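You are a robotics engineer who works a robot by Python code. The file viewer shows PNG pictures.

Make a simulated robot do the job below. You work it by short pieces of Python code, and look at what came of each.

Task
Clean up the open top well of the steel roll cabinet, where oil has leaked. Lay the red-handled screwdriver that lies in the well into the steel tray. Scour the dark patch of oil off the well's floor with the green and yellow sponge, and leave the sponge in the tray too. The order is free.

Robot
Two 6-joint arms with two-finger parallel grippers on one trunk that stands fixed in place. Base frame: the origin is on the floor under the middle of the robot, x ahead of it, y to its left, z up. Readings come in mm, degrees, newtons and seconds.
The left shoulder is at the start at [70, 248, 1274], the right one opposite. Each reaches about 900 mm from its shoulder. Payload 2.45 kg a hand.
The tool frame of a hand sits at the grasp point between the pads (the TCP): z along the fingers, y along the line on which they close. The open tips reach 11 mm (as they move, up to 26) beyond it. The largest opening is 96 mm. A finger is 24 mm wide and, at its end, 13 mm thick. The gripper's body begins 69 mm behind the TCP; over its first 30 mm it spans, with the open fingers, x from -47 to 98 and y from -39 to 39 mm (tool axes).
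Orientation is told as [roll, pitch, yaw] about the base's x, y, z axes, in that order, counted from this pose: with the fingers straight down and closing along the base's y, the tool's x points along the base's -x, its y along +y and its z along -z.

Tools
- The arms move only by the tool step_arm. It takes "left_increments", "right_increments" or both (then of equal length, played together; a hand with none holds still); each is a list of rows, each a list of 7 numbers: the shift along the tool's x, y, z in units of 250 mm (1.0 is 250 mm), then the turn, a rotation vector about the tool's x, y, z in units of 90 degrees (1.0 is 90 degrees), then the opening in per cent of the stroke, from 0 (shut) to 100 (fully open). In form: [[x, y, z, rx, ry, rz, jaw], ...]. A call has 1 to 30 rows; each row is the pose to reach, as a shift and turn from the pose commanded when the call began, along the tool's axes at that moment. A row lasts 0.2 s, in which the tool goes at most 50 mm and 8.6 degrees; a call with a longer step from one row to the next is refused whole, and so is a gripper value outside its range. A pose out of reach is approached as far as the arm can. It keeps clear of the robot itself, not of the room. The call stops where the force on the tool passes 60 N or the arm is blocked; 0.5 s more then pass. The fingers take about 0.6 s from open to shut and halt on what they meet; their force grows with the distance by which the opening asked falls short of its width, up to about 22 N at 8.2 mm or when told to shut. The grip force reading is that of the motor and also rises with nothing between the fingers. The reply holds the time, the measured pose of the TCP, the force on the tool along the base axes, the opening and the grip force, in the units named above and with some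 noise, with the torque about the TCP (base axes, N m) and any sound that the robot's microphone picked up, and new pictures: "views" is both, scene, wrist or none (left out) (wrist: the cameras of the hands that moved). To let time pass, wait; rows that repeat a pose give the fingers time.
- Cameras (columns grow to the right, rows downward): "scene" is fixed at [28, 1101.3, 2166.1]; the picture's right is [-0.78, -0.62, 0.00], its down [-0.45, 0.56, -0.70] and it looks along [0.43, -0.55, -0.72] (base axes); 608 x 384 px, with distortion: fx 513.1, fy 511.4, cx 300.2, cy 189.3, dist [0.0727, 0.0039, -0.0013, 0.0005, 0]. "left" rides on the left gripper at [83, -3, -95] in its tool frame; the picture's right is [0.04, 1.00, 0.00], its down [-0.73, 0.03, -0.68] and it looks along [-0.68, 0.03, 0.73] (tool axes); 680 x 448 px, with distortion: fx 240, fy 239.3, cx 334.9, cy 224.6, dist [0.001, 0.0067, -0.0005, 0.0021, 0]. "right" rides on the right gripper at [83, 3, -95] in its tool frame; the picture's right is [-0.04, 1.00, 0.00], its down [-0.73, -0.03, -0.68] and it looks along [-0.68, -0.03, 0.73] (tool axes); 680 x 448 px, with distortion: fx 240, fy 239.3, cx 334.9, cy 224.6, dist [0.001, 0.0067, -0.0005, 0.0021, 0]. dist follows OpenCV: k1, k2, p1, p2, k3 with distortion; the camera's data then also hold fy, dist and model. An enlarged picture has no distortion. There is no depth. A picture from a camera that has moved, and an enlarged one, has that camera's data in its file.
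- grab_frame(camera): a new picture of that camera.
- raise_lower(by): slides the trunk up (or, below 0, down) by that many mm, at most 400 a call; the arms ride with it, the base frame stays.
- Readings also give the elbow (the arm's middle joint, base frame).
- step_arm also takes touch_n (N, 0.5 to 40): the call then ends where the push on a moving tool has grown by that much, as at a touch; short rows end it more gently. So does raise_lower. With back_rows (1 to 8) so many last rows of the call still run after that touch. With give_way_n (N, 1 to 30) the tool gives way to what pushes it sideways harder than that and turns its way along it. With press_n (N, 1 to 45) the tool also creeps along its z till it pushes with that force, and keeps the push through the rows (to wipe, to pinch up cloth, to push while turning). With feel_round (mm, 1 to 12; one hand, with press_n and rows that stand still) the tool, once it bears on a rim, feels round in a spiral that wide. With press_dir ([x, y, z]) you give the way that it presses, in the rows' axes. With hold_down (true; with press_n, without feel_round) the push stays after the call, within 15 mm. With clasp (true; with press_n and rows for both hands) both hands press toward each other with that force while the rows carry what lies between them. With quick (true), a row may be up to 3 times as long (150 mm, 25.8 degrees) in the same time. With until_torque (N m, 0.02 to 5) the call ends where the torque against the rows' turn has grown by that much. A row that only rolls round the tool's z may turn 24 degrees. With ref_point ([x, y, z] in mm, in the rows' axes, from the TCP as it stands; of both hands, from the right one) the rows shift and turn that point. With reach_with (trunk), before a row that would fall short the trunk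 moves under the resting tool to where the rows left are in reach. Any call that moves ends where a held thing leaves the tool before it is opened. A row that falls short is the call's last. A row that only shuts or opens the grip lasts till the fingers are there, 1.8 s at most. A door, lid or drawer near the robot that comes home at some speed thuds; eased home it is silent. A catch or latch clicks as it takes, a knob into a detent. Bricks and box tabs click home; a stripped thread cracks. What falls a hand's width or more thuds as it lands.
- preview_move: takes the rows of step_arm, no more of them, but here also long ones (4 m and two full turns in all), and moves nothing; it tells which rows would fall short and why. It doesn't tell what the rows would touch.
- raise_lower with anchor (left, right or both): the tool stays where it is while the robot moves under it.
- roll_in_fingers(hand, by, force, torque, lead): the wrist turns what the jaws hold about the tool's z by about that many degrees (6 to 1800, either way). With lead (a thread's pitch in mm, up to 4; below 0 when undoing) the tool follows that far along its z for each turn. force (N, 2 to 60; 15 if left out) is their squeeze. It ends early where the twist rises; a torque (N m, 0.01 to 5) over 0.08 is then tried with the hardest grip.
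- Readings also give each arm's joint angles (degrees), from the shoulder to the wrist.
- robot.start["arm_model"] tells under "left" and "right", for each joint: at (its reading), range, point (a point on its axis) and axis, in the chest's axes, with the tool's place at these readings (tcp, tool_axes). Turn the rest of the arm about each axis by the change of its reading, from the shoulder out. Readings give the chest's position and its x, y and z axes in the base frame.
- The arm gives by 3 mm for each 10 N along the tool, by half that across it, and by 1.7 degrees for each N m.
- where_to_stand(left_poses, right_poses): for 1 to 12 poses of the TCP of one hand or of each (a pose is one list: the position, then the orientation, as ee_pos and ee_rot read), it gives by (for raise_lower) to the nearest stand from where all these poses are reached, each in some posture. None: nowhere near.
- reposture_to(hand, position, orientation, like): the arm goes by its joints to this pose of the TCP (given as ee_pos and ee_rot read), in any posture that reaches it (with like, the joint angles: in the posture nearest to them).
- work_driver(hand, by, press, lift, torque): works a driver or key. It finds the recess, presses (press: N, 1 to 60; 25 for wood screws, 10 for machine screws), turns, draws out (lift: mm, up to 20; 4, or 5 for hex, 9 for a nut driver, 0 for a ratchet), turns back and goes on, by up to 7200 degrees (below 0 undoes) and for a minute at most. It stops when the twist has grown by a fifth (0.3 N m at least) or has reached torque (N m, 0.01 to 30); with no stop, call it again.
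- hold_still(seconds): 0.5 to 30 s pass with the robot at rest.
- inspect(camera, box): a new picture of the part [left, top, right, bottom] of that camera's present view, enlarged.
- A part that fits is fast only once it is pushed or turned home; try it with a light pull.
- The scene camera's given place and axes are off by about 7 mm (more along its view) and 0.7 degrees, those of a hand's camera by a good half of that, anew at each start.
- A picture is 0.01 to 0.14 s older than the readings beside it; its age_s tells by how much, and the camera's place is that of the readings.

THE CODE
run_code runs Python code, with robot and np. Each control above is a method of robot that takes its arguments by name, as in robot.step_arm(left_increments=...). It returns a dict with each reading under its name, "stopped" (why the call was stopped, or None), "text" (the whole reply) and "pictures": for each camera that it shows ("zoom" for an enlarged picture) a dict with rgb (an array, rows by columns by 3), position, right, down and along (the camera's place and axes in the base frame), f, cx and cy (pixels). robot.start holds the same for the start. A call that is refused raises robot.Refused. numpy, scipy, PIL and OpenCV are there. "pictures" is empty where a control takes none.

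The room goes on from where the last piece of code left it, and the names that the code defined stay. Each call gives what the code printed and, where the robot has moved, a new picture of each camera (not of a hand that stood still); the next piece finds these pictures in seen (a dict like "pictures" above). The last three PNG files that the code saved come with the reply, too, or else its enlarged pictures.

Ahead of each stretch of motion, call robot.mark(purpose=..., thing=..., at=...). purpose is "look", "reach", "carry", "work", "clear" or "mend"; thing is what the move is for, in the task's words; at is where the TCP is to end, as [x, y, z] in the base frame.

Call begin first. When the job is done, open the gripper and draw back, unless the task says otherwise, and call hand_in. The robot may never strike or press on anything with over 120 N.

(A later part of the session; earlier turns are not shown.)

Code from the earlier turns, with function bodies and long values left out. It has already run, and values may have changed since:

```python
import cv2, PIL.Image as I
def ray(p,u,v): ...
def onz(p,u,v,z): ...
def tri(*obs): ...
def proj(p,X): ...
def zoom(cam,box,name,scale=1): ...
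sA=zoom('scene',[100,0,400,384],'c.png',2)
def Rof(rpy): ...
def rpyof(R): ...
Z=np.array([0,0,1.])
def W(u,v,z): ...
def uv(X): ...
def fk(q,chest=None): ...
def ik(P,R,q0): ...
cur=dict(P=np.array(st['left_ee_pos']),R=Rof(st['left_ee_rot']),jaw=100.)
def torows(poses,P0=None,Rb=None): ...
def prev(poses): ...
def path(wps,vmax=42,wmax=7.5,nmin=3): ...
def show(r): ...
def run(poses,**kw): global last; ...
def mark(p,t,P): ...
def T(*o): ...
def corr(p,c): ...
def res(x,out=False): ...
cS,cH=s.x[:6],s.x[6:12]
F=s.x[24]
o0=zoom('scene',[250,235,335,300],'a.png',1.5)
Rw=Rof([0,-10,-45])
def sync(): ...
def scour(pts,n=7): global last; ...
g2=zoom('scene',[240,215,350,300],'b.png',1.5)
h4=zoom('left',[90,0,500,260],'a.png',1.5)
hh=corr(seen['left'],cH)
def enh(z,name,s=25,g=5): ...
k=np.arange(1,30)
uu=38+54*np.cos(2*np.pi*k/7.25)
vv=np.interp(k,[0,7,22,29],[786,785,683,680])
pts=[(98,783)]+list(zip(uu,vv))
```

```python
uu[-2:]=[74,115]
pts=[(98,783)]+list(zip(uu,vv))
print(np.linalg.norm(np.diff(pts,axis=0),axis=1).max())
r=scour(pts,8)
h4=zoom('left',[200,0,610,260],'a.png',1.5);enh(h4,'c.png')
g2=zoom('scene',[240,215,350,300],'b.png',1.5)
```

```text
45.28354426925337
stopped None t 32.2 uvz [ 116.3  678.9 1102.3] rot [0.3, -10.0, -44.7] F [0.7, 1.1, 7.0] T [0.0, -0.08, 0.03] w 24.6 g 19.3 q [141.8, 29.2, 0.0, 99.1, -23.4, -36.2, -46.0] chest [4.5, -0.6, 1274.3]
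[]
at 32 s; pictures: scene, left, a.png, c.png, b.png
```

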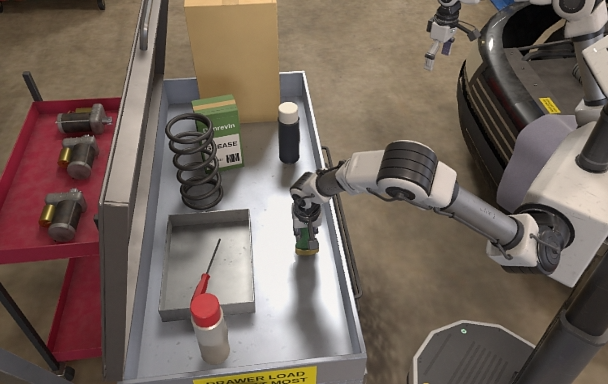

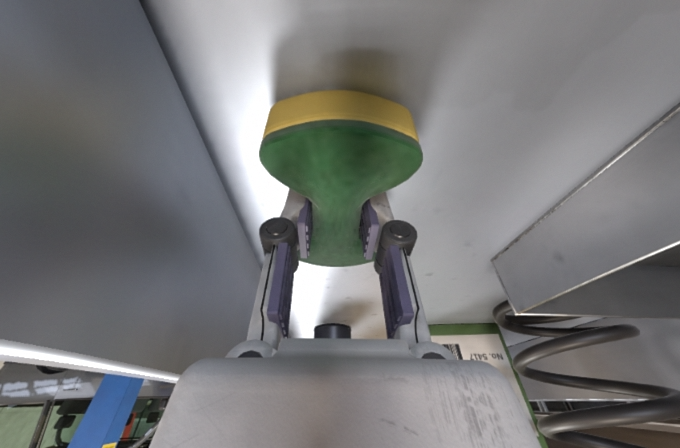

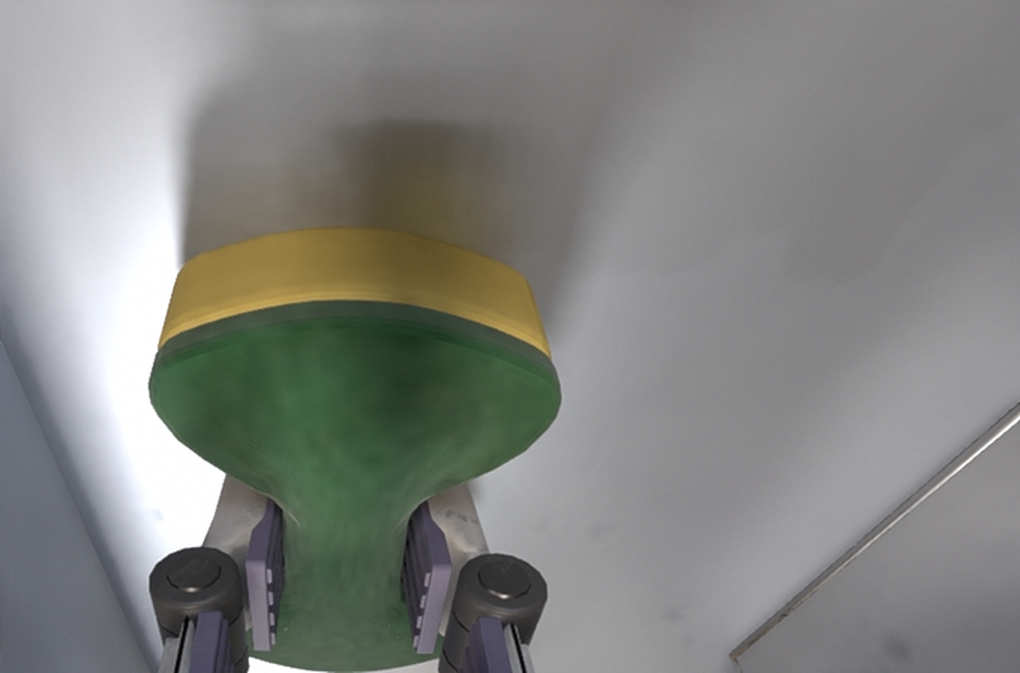

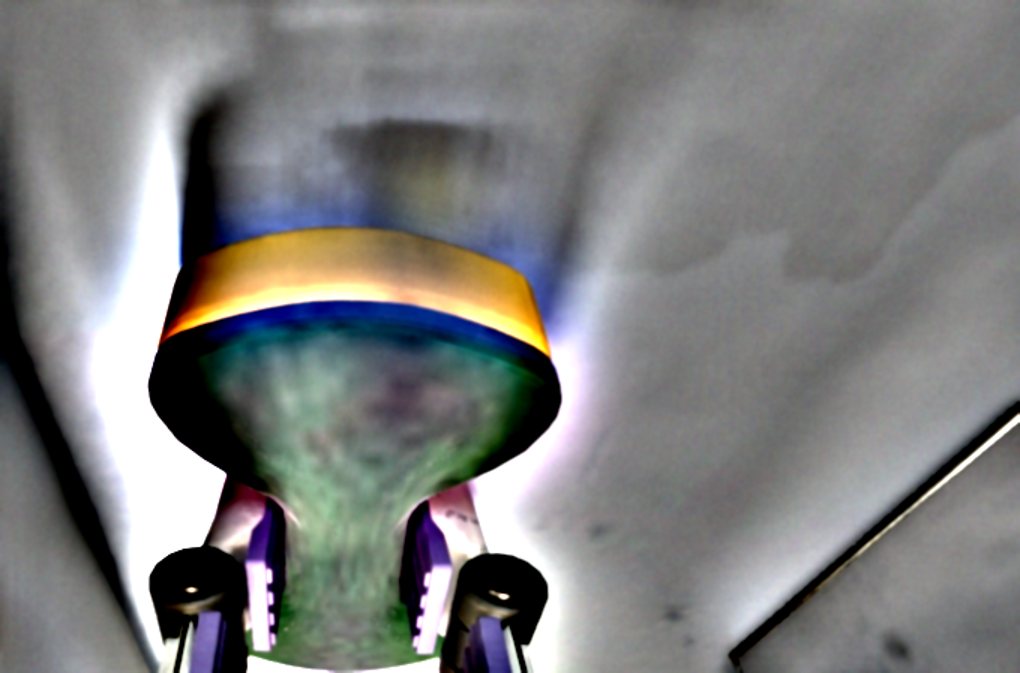

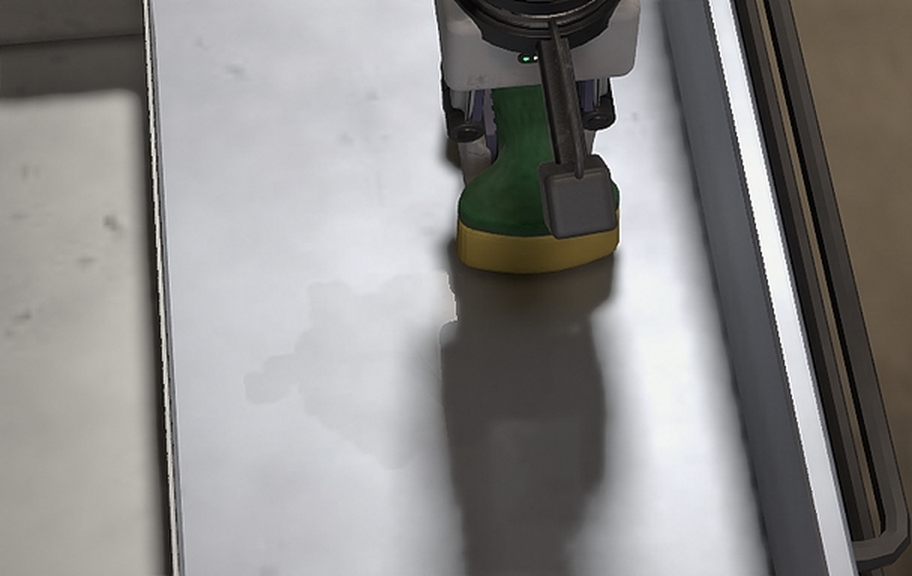

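```python
def avg(cam,box,n=6):
    zs=[robot.inspect(camera=cam,box=box)['pictures']['zoom'] for _ in range(n)]
    z=dict(zs[0]);z['rgb']=np.mean([q['rgb'] for q in zs],0);return z
A2=avg('scene',[240,215,350,300]);enh(A2,'a.png',20,8)
k=np.arange(1,31)
uu=np.interp(k,[0,1,5,10,15,20,25,28,30],[116,95,60,20,-5,5,45,90,116])
vv=733-52*np.cos(2*np.pi*k/7.5)
pts=list(zip(uu,vv));print(np.linalg.norm(np.diff([(116,679)]+pts,axis=0),axis=1).max())
r=scour(pts,10)
A3=avg('scene',[240,215,350,300]);enh(A3,'b.png',20,8)
I.fromarray(A3['rgb'].astype('uint8')).resize((912,576)).save('c.png')
for A in (A2,A3):
    g=A['rgb'].mean(2);print(g[198:206,212:224].mean(),g[198:206,190:202].mean(),g[252:262,168:178].mean(),g[252:262,148:158].mean())
```

```text
42.822785715024814
stopped None t 38.8 uvz [ 115.9  683.7 1100.7] rot [0.1, -10.1, -45.0] F [1.3, 2.7, 8.7] T [0.06, -0.08, 0.01] w 25.1 g 19.4 q [141.3, 29.4, 0.0, 98.3, -22.8, -36.5, -47.2] chest [4.8, 1.1, 1274.5]
[]
211.10300925925927 212.99479166666666 197.28999999999996 202.05555555555557
215.0451388888889 212.88483796296296 200.97944444444448 202.06888888888884
at 39 s; pictures: scene, left, a.png, b.png, c.png
```

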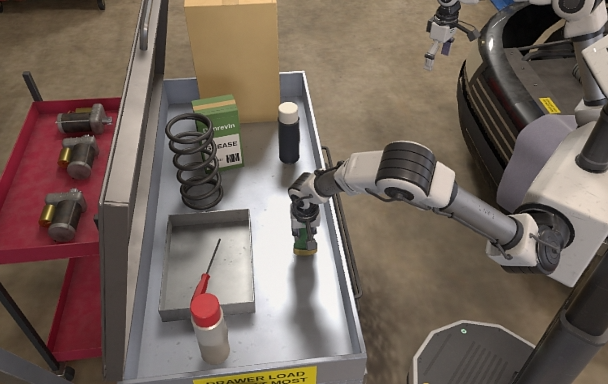

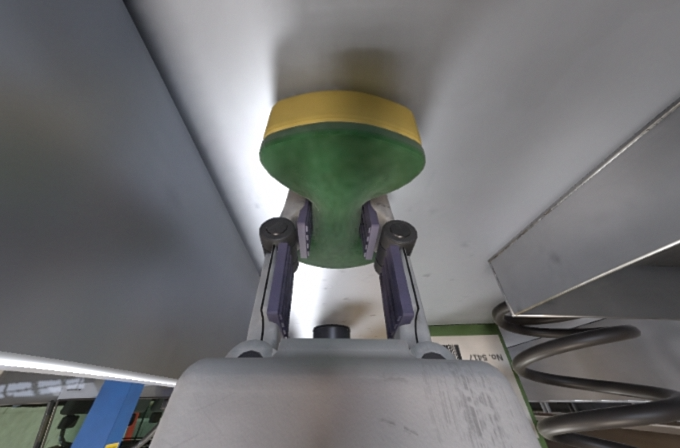

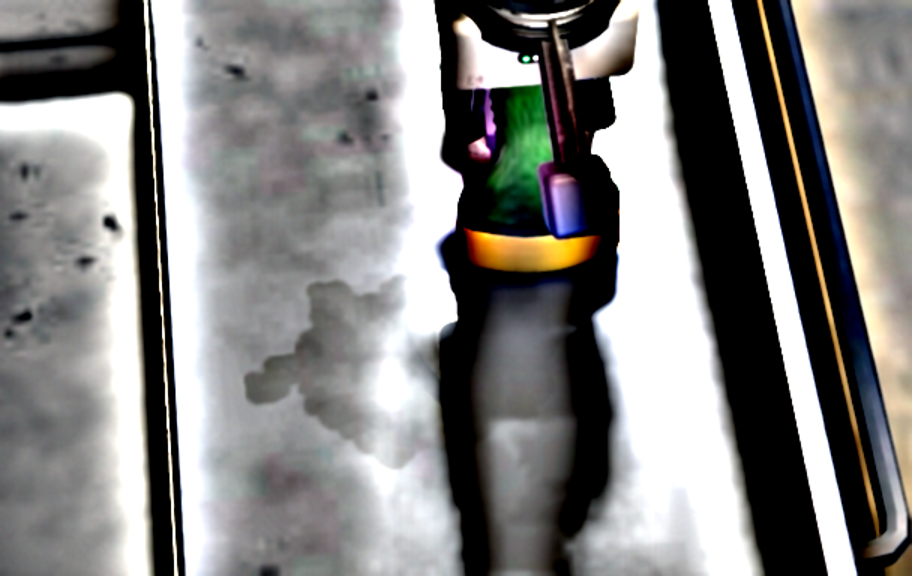

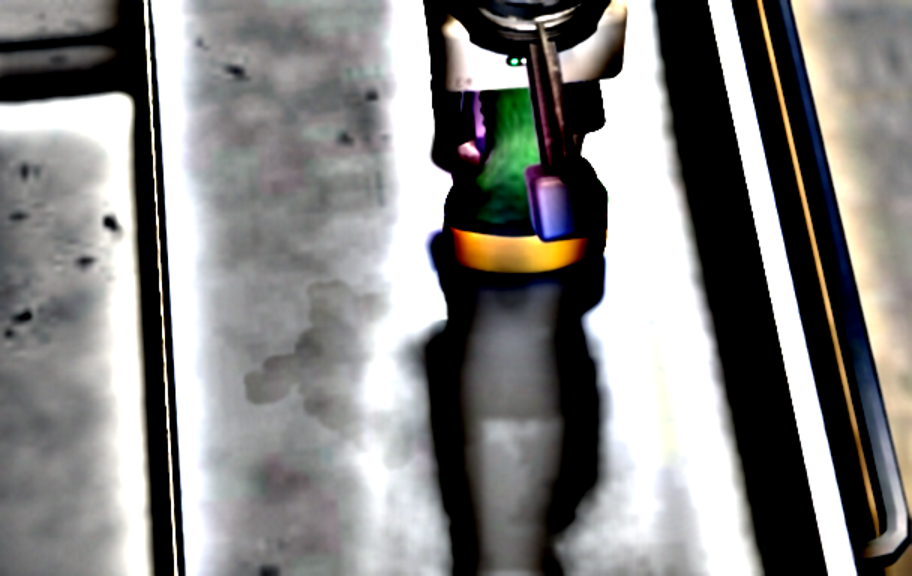

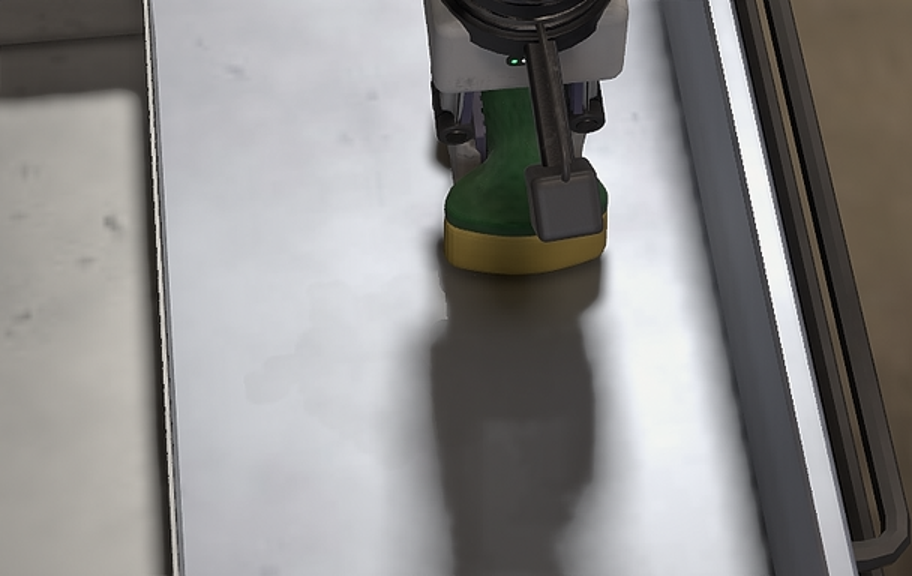

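```python
k=np.arange(1,20)
uu=40+52*np.cos(2*np.pi*(k-1)/7.2)
vv=np.interp(k,[1,6,14,19],[695,740,784,780])
pts=list(zip(uu,vv));print(np.linalg.norm(np.diff([(116,684)]+pts,axis=0),axis=1).max(),pts[-1])
r=scour(pts,10)
Rt=Rof([0,-10,-35])
Pt=W(-12,886,1108)
u0,v0,_=uv(cur['P'])
ps=path([(W(u0,v0-2,1150),Rw,0),(W(-10,812,1177),Rof([0,-10,-41]),0),(W(-12,886,1166),Rt,0)],vmax=28)
t=prev(ps+[(Pt,Rt,0)]);print(len(ps),t)
if 'every row' in t and not r['stopped']:
    mark('carry','green and yellow sponge',Pt)
    r=run(ps)
    A4=avg('scene',[230,205,360,310]);enh(A4,'b.png',20,8)
    I.fromarray(A4['rgb'].astype('uint8')).resize((912,576)).save('c.png')
```

```text
44.12913301273608 (np.float64(-12.0), np.float64(780.0))
stopped None t 43.1 uvz [  -9.4  777.9 1099.8] rot [0.0, -10.3, -44.9] F [0.2, -2.6, 8.6] T [0.01, -0.03, -0.01] w 24.8 g 19.3 q [143.1, 49.1, 0.0, 83.1, -35.3, -51.6, -57.1] chest [4.4, 0.6, 1274.1]
[]
9 every row is in reach
stopped None t 45.4 uvz [ -14.5  888.2 1160. ] rot [-0.3, -9.8, -34.9] F [0.8, -0.2, 0.0] T [-0.05, 0.02, 0.01] w 24.8 g 19.8 q [124.9, 40.7, 0.0, 42.4, -13.1, -72.6, -67.2] chest [4.9, 2.0, 1274.6]
at 45 s; pictures: scene, left, b.png, c.png
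```

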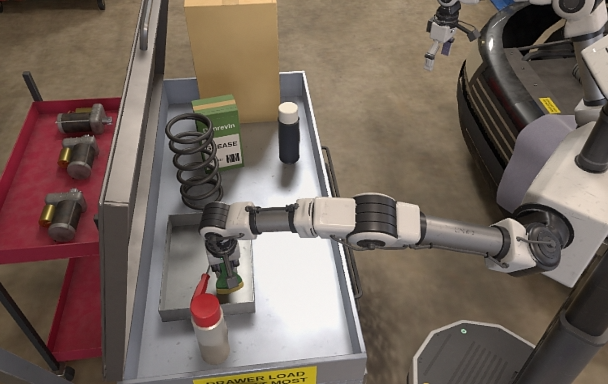

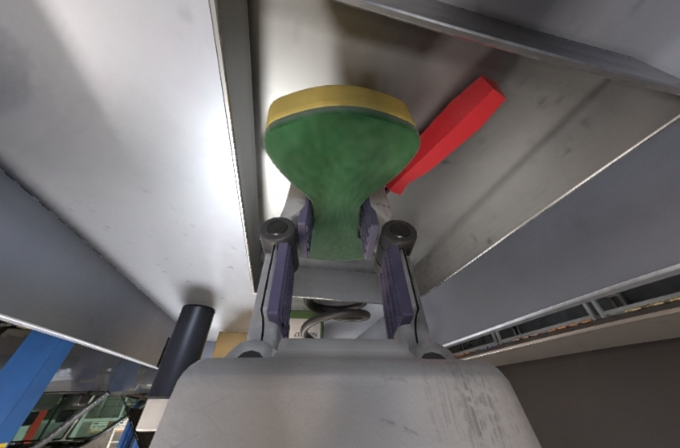

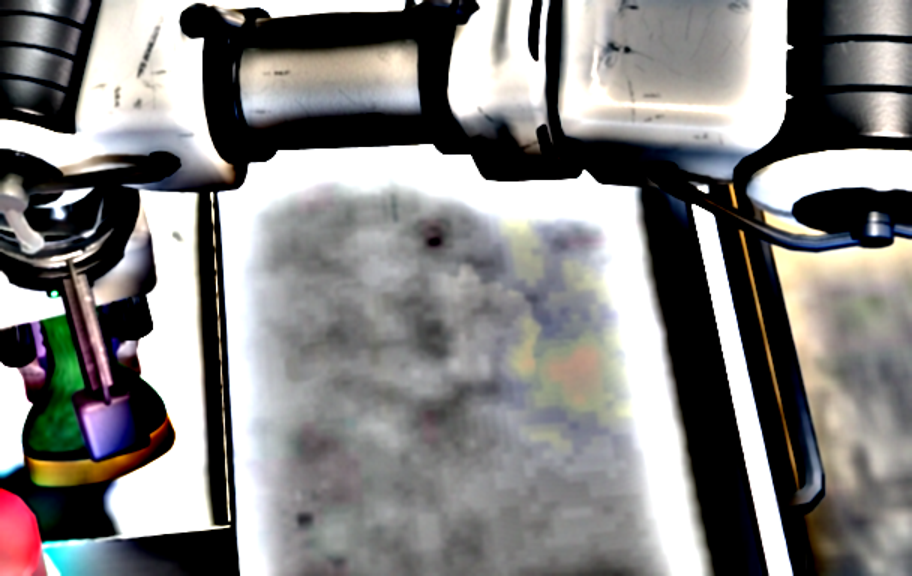

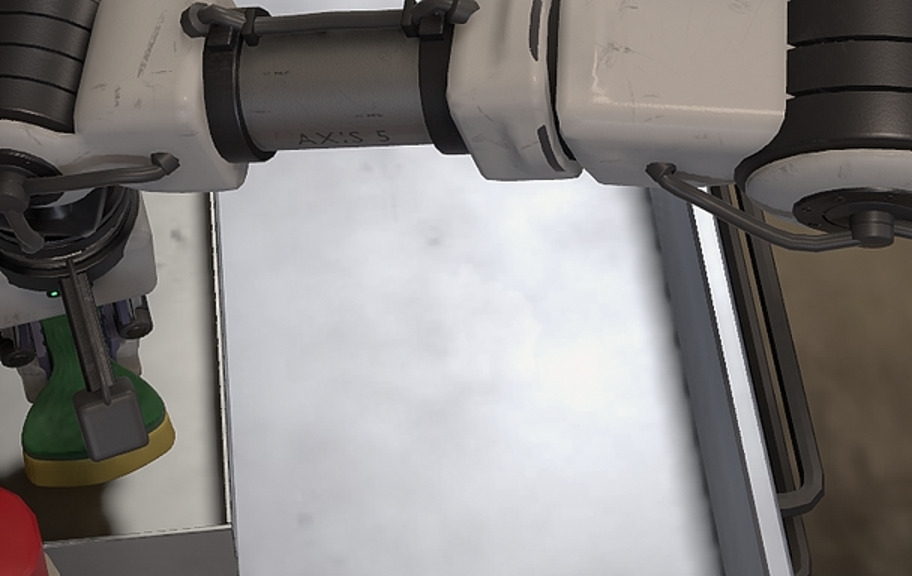

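```python
hh=corr(seen['left'],cH)
print('handle near edge',uv([onz(hh,*p,F+15) for p in [(480,77),(448,103),(420,134),(386,186)]]))
print('rim',uv([onz(hh,*p,F+47) for p in [(214,2),(252,290),(400,3),(678,95)]]))
print([proj(hh,W(u,v,F)) for u,v in [(-15,680),(80,680),(80,800),(-15,800)]])
H=avg('left',[0,0,300,260],4);I.fromarray(H['rgb'].astype('uint8')).resize((1020,672)).save('a.png');enh(H,'b.png',20,6)
```

```text
handle near edge [[ -65.6  959.6 1084.3]
 [ -48.6  950.3 1084.3]
 [ -25.3  943.7 1084.3]
 [  26.3  939.1 1084.3]]
rim [[ -75.5  826.3 1116.3]
 [ 211.   823.  1116.3]
 [ -89.9  894.4 1116.3]
 [ -84.5 1034.4 1116.3]]
[array([-13.7,  42. ]), array([ 90.5, 170.6]), array([230.3, 191.8]), array([211.7,  93.6])]
at 45 s; pictures: a.png, b.png
```

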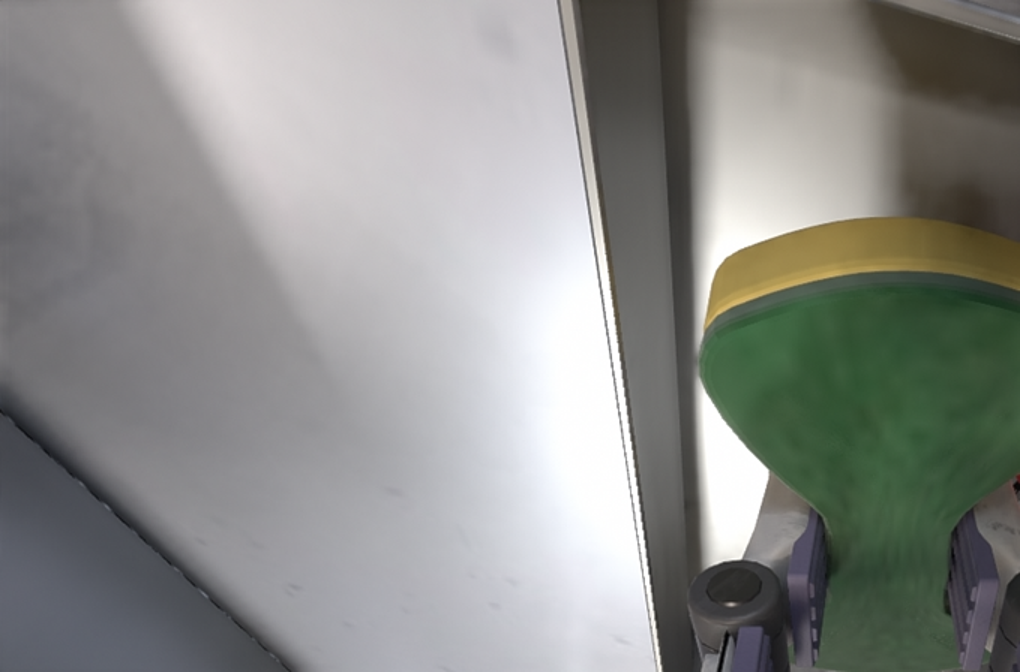

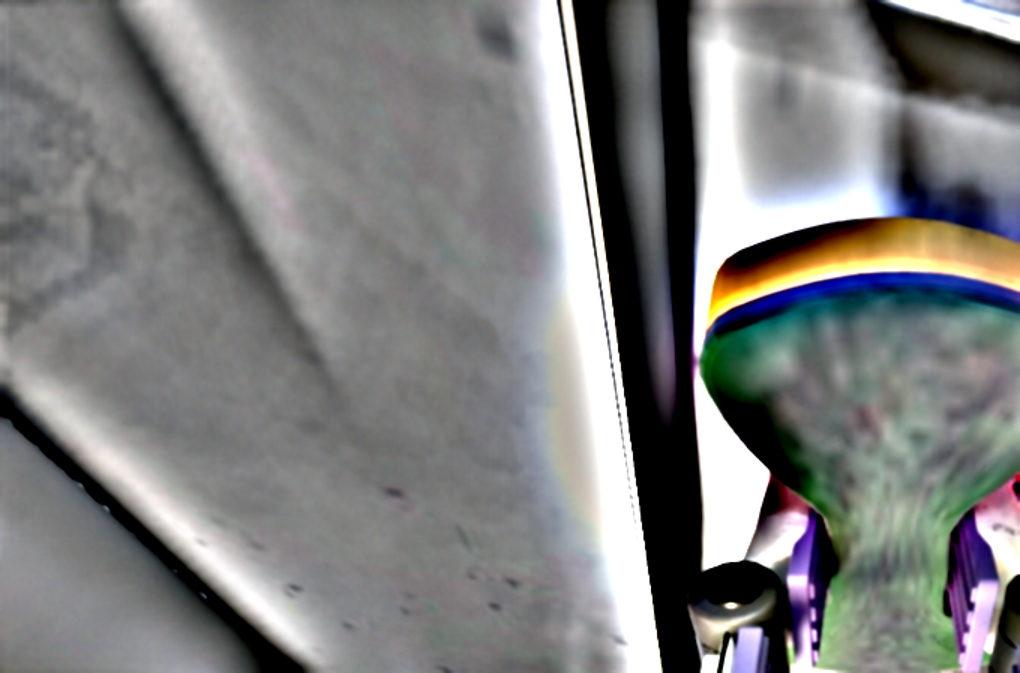

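```python
sync()
Pt=W(-16,886,1108)
mark('carry','green and yellow sponge',Pt)
r=run(path([(Pt,Rt,0)],vmax=16))
if not r['stopped'] and r['left_force'][2]<10:
    Pc=W(-5,800,1270)
    mark('clear','green and yellow sponge',Pc)
    r=run([(Pt,Rt,j) for j in (45,62,78)])
    g2=zoom('scene',[170,235,290,325],'b.png',1.5)
```

```text
stopped None t 46.8 uvz [ -16.1  885.3 1109.3] rot [0.0, -10.0, -35.0] F [0.4, 0.3, 1.0] T [0.01, 0.0, -0.02] w 24.8 g 19.3 q [122.5, 42.1, 0.0, 47.3, -12.8, -65.3, -67.8] chest [5.1, 1.9, 1274.7]
stopped None t 48.8 uvz [ -16.3  885.2 1109. ] rot [-0.2, -9.8, -35.1] F [-0.8, -0.7, -0.3] T [0.04, -0.01, -0.05] w 74.7 g 0.0 q [122.3, 42.0, 0.0, 47.0, -12.6, -65.7, -67.9] chest [5.2, 2.0, 1274.6]
at 49 s; pictures: scene, left, b.png
```

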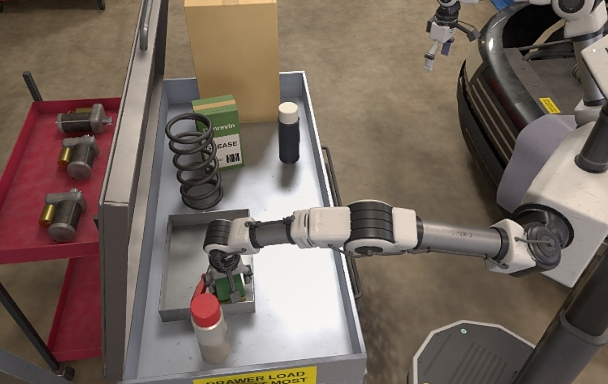

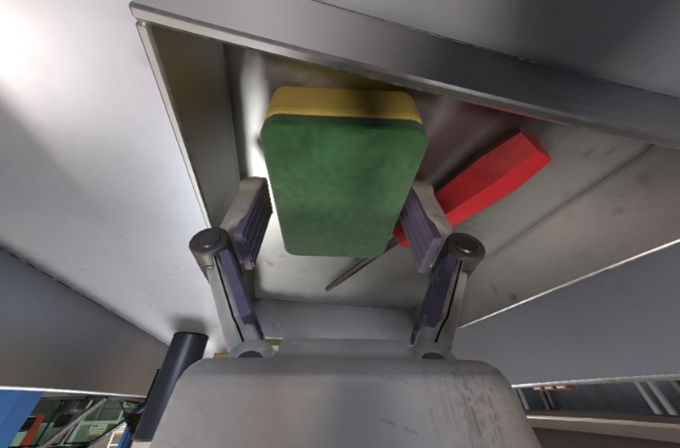

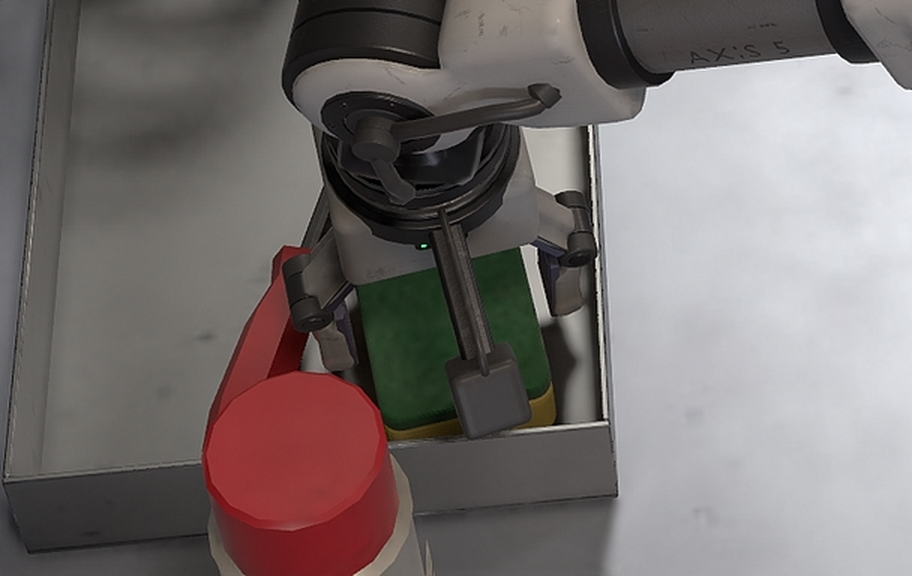

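```python
Pc=W(150,660,1265)
ps=path([(W(-14,884,1165),Rt,78),(Pc,Rof([0,-3,-25]),100)],vmax=38)
t=prev(ps);print(len(ps),t)
if 'every row' in t:
    mark('clear','green and yellow sponge',Pc)
    r=run(ps)
    e1=zoom('scene',[150,190,370,335],'a.png',1.6)
    sA3=zoom('scene',[100,0,400,384],'c.png',2)
    d=np.abs(cv2.GaussianBlur(sA3['rgb'],(0,0),.7).astype(int)-cv2.GaussianBlur(sA['rgb'],(0,0),.7)).clip(0,80)*3
    I.fromarray(d.astype('uint8')).resize((912,576)).save('b.png')
```

```text
16 every row is in reach
stopped None t 53.2 uvz [ 151.4  659.  1265.7] rot [0.1, -3.0, -25.2] F [0.3, -0.8, -0.1] T [-0.04, 0.0, 0.01] w 94.5 g 0.0 q [152.7, 15.8, 0.0, 88.1, -14.3, -61.7, -26.4] chest [5.0, 0.6, 1274.3]
at 53 s; pictures: scene, left, a.png, c.png, b.png
```

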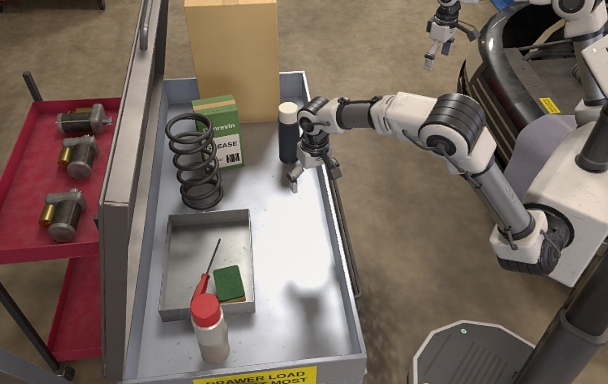

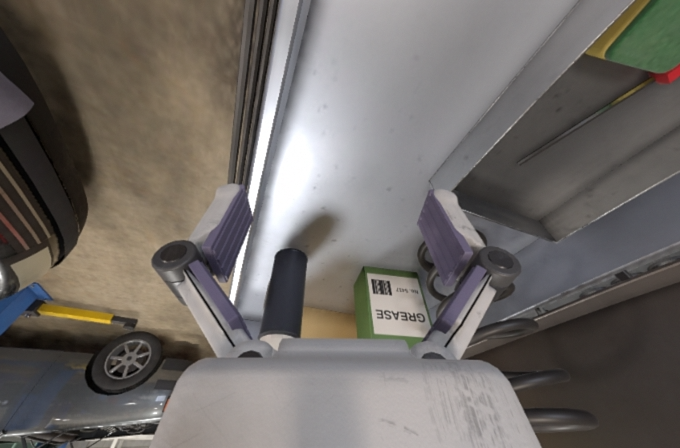

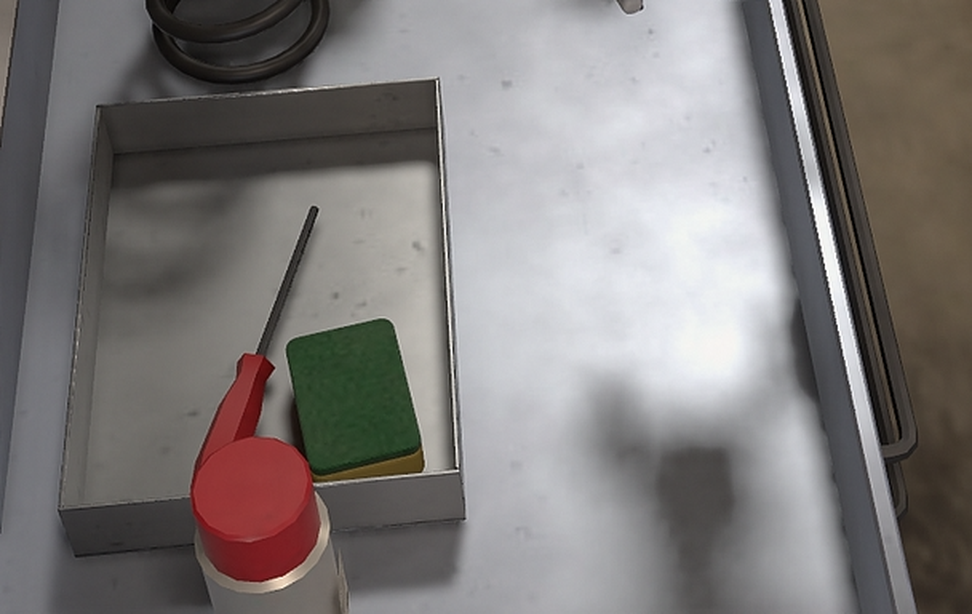

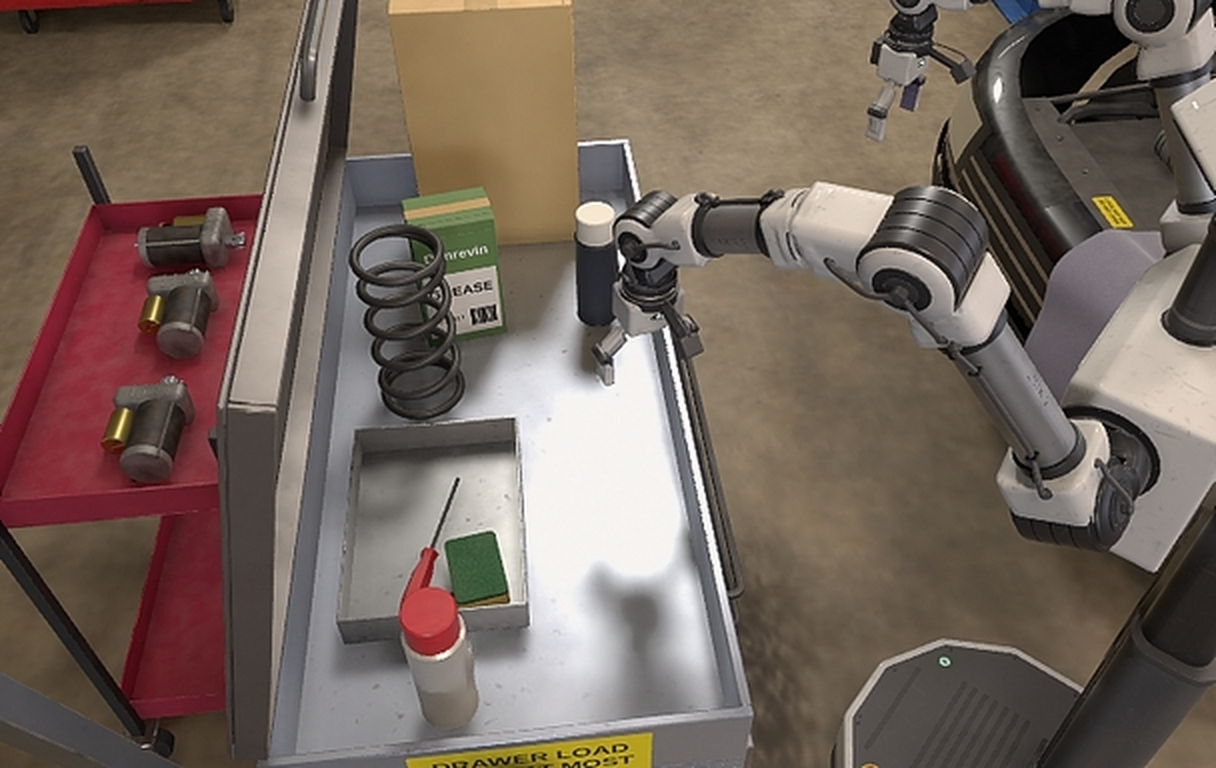

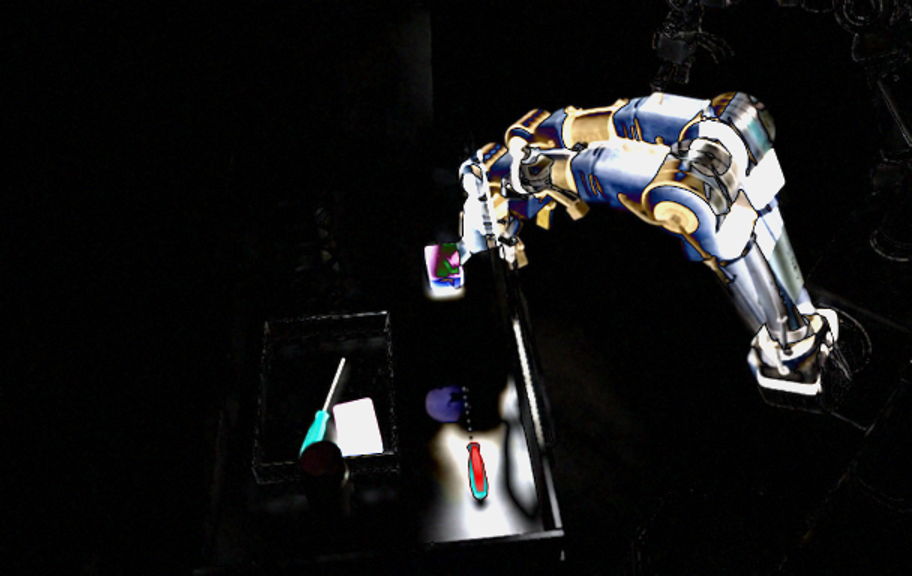

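Request:
hand_in()

```text
Handed in.
```

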